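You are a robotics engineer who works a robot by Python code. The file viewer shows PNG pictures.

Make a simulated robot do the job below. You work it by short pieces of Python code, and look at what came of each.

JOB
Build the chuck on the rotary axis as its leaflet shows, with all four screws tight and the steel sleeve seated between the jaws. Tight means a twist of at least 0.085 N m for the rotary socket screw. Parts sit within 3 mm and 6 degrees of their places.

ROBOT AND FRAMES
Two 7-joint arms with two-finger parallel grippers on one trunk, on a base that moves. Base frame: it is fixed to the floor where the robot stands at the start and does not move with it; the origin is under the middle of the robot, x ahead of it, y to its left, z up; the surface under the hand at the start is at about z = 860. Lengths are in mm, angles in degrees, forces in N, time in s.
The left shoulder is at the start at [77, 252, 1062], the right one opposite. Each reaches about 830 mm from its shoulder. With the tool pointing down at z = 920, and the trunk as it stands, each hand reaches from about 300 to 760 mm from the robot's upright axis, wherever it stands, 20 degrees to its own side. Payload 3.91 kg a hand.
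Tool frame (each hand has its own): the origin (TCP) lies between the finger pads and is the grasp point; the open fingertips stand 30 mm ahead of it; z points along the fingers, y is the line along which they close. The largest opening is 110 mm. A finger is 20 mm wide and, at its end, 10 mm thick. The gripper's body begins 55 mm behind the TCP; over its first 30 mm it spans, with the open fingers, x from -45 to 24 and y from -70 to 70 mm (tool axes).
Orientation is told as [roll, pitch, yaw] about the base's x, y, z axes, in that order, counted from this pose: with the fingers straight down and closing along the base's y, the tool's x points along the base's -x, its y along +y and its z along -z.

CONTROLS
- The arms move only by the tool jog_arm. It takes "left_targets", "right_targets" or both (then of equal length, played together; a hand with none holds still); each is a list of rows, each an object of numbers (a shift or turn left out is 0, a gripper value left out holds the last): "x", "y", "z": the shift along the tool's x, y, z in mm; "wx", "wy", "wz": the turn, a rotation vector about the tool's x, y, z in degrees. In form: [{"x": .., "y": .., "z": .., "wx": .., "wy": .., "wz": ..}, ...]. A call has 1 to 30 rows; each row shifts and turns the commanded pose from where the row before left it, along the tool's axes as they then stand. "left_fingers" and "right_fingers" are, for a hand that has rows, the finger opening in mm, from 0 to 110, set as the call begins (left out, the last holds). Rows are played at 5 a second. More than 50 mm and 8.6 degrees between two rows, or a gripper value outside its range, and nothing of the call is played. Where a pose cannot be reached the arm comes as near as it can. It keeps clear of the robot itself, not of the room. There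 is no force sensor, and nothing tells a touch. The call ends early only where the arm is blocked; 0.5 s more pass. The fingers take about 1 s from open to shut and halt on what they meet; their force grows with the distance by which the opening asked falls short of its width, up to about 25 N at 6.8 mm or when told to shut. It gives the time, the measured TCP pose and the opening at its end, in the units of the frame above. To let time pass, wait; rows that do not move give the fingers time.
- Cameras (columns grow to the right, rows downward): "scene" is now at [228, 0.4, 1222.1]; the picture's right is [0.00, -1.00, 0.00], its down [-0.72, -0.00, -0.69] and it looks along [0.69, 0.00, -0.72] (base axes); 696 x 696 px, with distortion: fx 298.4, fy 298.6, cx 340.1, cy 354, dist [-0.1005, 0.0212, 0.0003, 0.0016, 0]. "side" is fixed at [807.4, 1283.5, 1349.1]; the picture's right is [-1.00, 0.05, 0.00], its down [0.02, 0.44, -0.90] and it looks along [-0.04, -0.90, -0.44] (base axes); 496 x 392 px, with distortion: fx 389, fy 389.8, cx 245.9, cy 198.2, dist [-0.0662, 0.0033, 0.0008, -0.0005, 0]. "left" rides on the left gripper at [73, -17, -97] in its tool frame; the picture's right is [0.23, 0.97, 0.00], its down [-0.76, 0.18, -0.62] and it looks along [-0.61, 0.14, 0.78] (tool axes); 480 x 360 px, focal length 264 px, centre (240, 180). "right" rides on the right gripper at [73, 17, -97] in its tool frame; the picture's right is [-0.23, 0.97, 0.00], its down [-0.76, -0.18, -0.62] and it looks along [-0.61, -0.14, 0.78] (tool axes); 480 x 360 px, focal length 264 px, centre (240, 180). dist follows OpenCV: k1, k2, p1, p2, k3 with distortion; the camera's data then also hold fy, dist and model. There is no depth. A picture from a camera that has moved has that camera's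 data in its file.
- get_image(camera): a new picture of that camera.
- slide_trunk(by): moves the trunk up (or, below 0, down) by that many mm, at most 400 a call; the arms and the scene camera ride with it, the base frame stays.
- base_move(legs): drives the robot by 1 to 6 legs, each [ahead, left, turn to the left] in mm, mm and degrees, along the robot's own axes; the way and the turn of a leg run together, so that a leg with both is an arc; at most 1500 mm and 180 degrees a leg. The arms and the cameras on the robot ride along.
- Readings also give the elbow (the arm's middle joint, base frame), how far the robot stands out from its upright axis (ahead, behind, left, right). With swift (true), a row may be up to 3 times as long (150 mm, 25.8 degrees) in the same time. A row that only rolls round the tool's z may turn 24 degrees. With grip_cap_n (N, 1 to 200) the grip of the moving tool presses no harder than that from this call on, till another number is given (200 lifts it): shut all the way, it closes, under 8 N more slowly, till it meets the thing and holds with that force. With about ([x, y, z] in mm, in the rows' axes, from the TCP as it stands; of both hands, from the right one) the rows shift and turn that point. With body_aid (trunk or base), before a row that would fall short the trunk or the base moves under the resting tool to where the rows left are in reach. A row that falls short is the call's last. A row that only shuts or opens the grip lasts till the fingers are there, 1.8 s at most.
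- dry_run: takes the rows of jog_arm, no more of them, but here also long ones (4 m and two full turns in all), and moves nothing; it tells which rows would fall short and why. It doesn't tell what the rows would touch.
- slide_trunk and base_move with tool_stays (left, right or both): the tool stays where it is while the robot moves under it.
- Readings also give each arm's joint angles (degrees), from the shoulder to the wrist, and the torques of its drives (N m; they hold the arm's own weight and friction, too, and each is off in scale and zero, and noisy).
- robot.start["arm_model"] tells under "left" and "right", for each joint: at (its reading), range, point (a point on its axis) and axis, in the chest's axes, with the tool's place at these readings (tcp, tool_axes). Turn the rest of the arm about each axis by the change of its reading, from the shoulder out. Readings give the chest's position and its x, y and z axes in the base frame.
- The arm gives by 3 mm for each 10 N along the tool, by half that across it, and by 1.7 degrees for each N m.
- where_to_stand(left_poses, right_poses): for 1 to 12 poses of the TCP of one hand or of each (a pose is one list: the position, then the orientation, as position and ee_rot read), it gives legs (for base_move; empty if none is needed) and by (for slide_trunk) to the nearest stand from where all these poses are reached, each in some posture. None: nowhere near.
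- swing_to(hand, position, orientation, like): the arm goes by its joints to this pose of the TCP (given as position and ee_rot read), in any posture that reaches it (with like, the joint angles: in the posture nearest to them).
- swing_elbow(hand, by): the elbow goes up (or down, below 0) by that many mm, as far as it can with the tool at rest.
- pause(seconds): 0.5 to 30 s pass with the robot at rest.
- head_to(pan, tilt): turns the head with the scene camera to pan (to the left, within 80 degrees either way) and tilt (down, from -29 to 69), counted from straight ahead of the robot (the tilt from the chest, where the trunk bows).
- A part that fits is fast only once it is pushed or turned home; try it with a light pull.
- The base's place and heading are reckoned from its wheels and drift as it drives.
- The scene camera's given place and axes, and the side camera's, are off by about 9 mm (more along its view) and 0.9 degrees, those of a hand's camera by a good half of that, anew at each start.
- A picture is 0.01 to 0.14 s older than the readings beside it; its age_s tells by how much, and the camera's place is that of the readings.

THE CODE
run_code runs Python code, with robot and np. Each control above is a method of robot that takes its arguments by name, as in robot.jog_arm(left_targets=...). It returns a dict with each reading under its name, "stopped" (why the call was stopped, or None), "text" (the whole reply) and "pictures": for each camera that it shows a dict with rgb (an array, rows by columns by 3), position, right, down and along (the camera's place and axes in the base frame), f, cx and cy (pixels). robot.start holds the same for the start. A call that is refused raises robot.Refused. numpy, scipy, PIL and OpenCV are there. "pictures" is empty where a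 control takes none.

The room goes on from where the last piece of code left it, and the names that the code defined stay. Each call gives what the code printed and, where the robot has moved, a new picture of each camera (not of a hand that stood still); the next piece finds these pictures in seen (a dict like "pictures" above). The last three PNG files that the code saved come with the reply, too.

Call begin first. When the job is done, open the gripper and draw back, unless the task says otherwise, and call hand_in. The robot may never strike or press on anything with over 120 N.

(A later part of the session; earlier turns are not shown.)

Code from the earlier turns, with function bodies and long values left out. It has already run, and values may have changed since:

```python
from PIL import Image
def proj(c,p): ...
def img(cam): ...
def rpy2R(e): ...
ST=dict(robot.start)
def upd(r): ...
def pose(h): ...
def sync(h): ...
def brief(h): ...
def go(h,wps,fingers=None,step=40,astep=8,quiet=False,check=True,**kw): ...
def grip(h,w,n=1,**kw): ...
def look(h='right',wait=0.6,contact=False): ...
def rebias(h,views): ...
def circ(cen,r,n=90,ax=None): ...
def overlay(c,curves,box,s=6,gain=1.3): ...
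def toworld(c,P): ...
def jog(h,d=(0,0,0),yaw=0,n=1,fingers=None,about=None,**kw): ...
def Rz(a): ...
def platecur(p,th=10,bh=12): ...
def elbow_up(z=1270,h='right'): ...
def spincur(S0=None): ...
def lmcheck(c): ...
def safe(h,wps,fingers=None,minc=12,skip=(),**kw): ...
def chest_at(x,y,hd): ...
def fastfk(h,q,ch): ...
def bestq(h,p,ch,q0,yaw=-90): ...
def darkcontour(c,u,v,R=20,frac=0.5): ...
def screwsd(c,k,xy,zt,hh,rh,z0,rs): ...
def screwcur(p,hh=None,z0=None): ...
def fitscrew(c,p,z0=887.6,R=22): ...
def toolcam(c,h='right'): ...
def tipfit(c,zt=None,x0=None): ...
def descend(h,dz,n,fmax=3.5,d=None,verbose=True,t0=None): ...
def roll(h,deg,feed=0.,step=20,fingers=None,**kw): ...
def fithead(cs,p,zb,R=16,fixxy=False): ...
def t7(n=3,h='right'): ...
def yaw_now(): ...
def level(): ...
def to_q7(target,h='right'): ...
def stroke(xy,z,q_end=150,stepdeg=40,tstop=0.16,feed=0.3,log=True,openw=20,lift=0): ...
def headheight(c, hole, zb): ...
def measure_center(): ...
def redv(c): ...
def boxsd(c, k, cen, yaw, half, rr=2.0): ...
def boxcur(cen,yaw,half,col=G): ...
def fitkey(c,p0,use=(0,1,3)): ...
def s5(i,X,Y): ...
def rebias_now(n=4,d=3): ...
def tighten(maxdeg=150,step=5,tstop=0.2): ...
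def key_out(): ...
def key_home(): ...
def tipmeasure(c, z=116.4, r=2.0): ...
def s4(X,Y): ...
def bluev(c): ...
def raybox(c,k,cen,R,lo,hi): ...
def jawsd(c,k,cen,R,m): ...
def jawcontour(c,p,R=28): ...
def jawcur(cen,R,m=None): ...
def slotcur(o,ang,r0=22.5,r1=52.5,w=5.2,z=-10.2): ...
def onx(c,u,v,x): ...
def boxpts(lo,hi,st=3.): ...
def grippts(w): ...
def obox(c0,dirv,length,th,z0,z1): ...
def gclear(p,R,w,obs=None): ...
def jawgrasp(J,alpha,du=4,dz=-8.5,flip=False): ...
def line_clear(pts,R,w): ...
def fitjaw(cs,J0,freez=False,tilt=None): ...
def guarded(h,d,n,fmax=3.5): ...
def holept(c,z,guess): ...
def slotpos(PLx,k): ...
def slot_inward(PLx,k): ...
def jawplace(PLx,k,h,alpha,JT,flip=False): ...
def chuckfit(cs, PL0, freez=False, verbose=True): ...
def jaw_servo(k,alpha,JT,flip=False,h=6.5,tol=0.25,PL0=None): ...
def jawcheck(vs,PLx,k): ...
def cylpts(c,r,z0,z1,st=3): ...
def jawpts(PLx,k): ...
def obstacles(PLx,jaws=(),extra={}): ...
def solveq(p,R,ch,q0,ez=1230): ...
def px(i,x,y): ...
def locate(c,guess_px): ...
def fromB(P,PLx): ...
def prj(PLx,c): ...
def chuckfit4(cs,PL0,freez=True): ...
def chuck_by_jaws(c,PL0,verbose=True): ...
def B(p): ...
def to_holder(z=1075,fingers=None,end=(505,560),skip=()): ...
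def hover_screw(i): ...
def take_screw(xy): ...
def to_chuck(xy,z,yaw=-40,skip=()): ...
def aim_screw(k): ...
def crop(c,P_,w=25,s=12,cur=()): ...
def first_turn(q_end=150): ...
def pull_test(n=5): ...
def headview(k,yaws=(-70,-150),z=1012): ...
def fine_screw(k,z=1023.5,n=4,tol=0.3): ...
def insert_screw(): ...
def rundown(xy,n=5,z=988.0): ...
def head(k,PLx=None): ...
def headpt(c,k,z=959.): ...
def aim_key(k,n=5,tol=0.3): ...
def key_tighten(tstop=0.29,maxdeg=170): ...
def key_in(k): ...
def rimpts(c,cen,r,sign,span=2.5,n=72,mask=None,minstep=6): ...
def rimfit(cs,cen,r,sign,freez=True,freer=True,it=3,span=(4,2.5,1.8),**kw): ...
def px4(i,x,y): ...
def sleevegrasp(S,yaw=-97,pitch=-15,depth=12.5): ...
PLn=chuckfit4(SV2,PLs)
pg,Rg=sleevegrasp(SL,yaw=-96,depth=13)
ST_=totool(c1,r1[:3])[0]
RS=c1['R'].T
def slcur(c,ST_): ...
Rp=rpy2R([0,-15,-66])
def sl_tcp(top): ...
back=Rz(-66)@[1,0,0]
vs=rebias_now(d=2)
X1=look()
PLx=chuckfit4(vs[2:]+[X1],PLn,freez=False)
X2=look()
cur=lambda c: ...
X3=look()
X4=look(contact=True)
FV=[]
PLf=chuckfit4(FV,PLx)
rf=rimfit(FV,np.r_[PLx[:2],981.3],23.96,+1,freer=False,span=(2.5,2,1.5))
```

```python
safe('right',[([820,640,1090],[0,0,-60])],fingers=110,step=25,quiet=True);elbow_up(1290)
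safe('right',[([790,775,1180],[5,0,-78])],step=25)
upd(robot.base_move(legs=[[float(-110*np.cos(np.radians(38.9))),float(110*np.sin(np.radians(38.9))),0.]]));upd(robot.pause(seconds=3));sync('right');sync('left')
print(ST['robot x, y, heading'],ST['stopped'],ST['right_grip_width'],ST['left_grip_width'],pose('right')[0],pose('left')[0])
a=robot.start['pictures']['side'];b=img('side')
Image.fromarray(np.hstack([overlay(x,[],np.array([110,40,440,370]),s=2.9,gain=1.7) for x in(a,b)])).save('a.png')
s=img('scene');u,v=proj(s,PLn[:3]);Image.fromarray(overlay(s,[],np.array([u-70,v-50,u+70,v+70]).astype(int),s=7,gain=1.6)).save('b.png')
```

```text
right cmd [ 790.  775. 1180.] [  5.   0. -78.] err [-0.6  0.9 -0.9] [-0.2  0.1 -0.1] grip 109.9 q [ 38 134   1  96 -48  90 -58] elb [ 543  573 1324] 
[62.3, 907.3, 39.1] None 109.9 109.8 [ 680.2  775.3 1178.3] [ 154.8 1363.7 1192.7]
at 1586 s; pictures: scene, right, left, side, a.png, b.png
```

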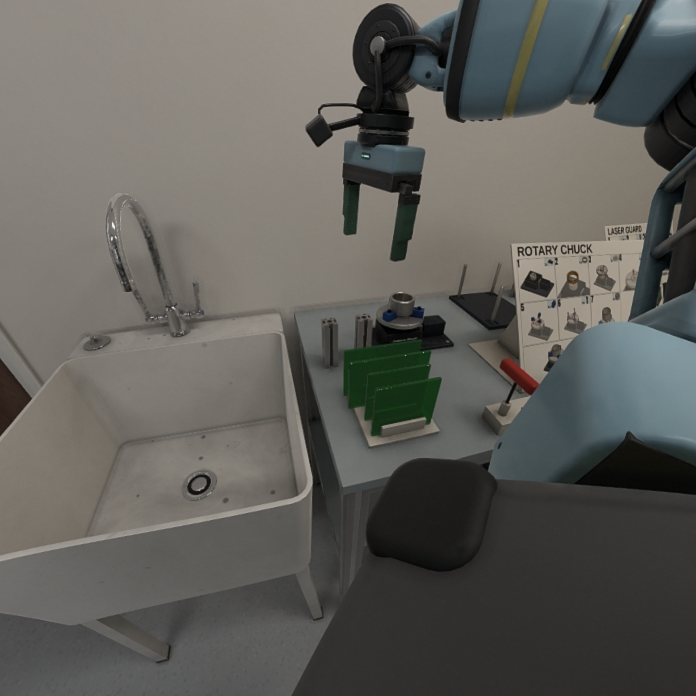

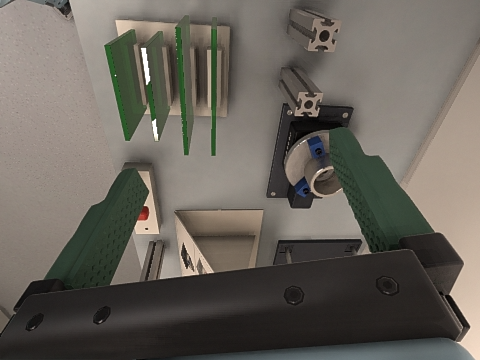

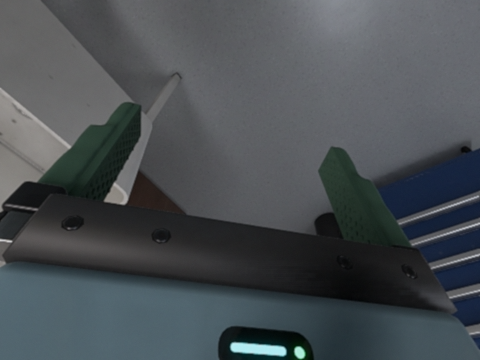

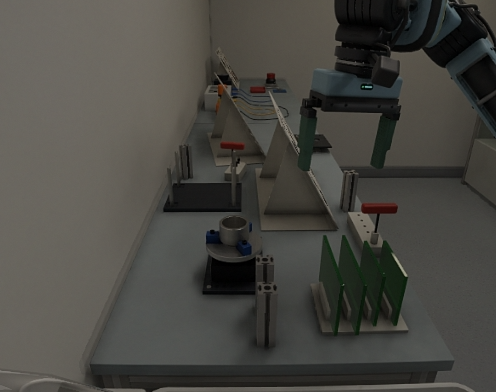

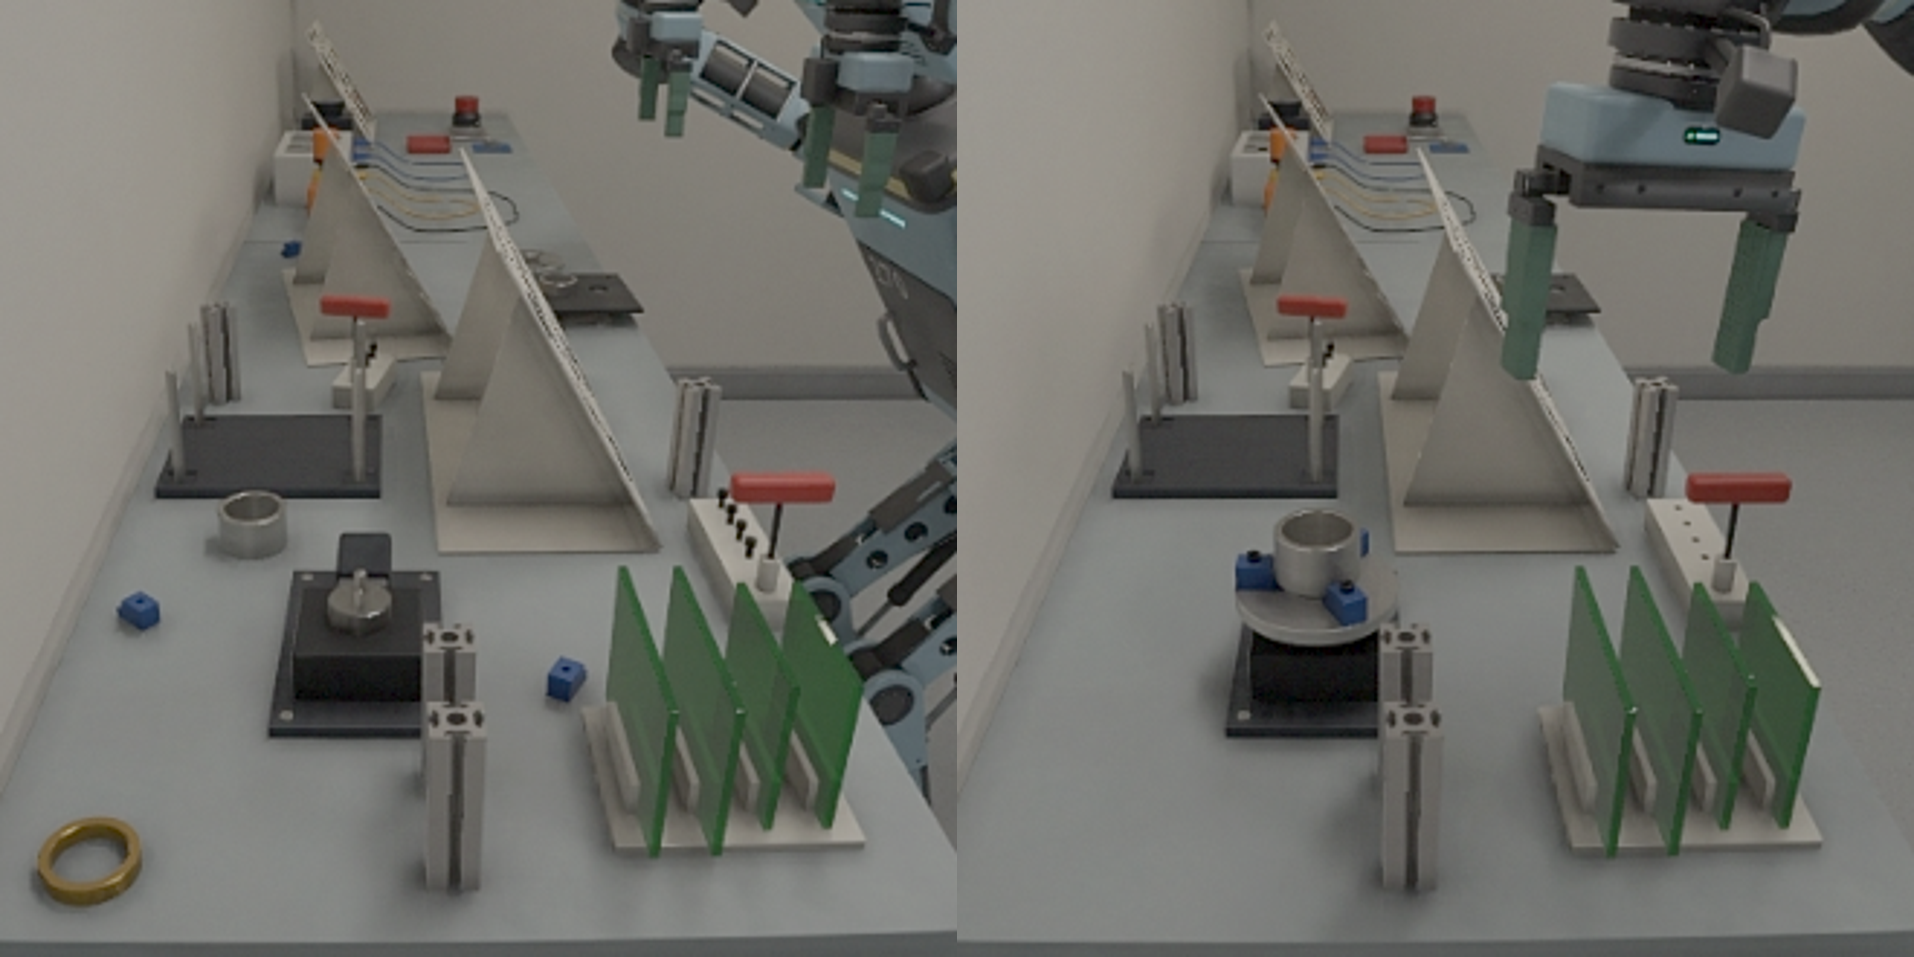

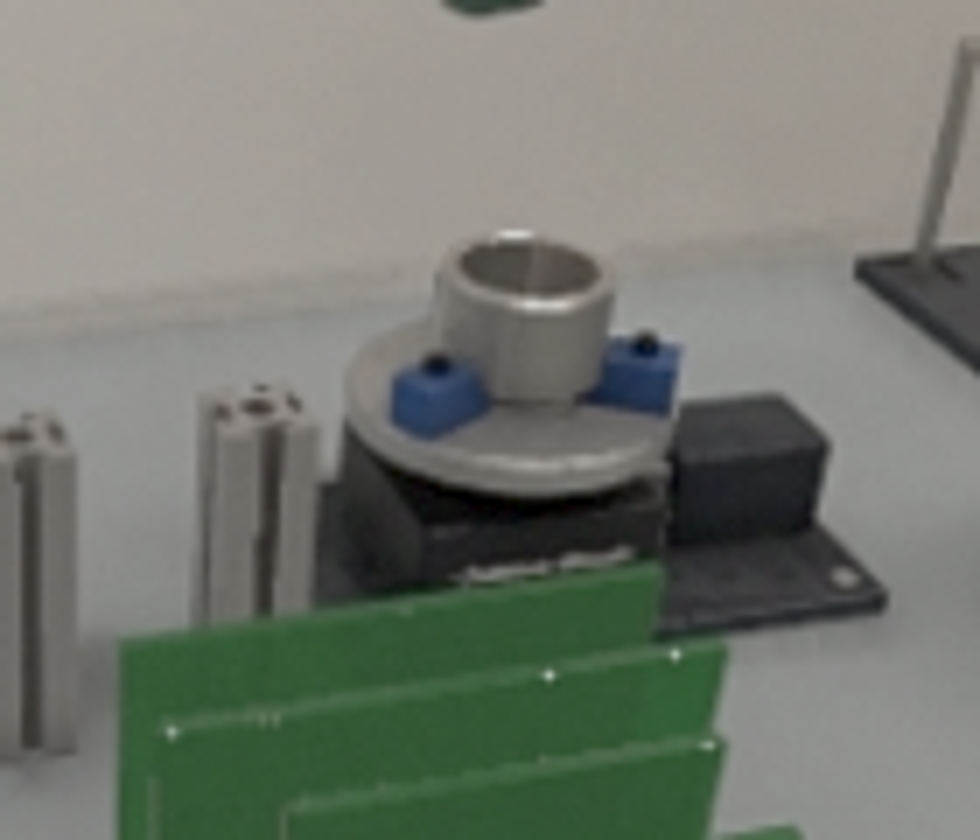

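Request:
hand_in()

```text
Handed in.
```

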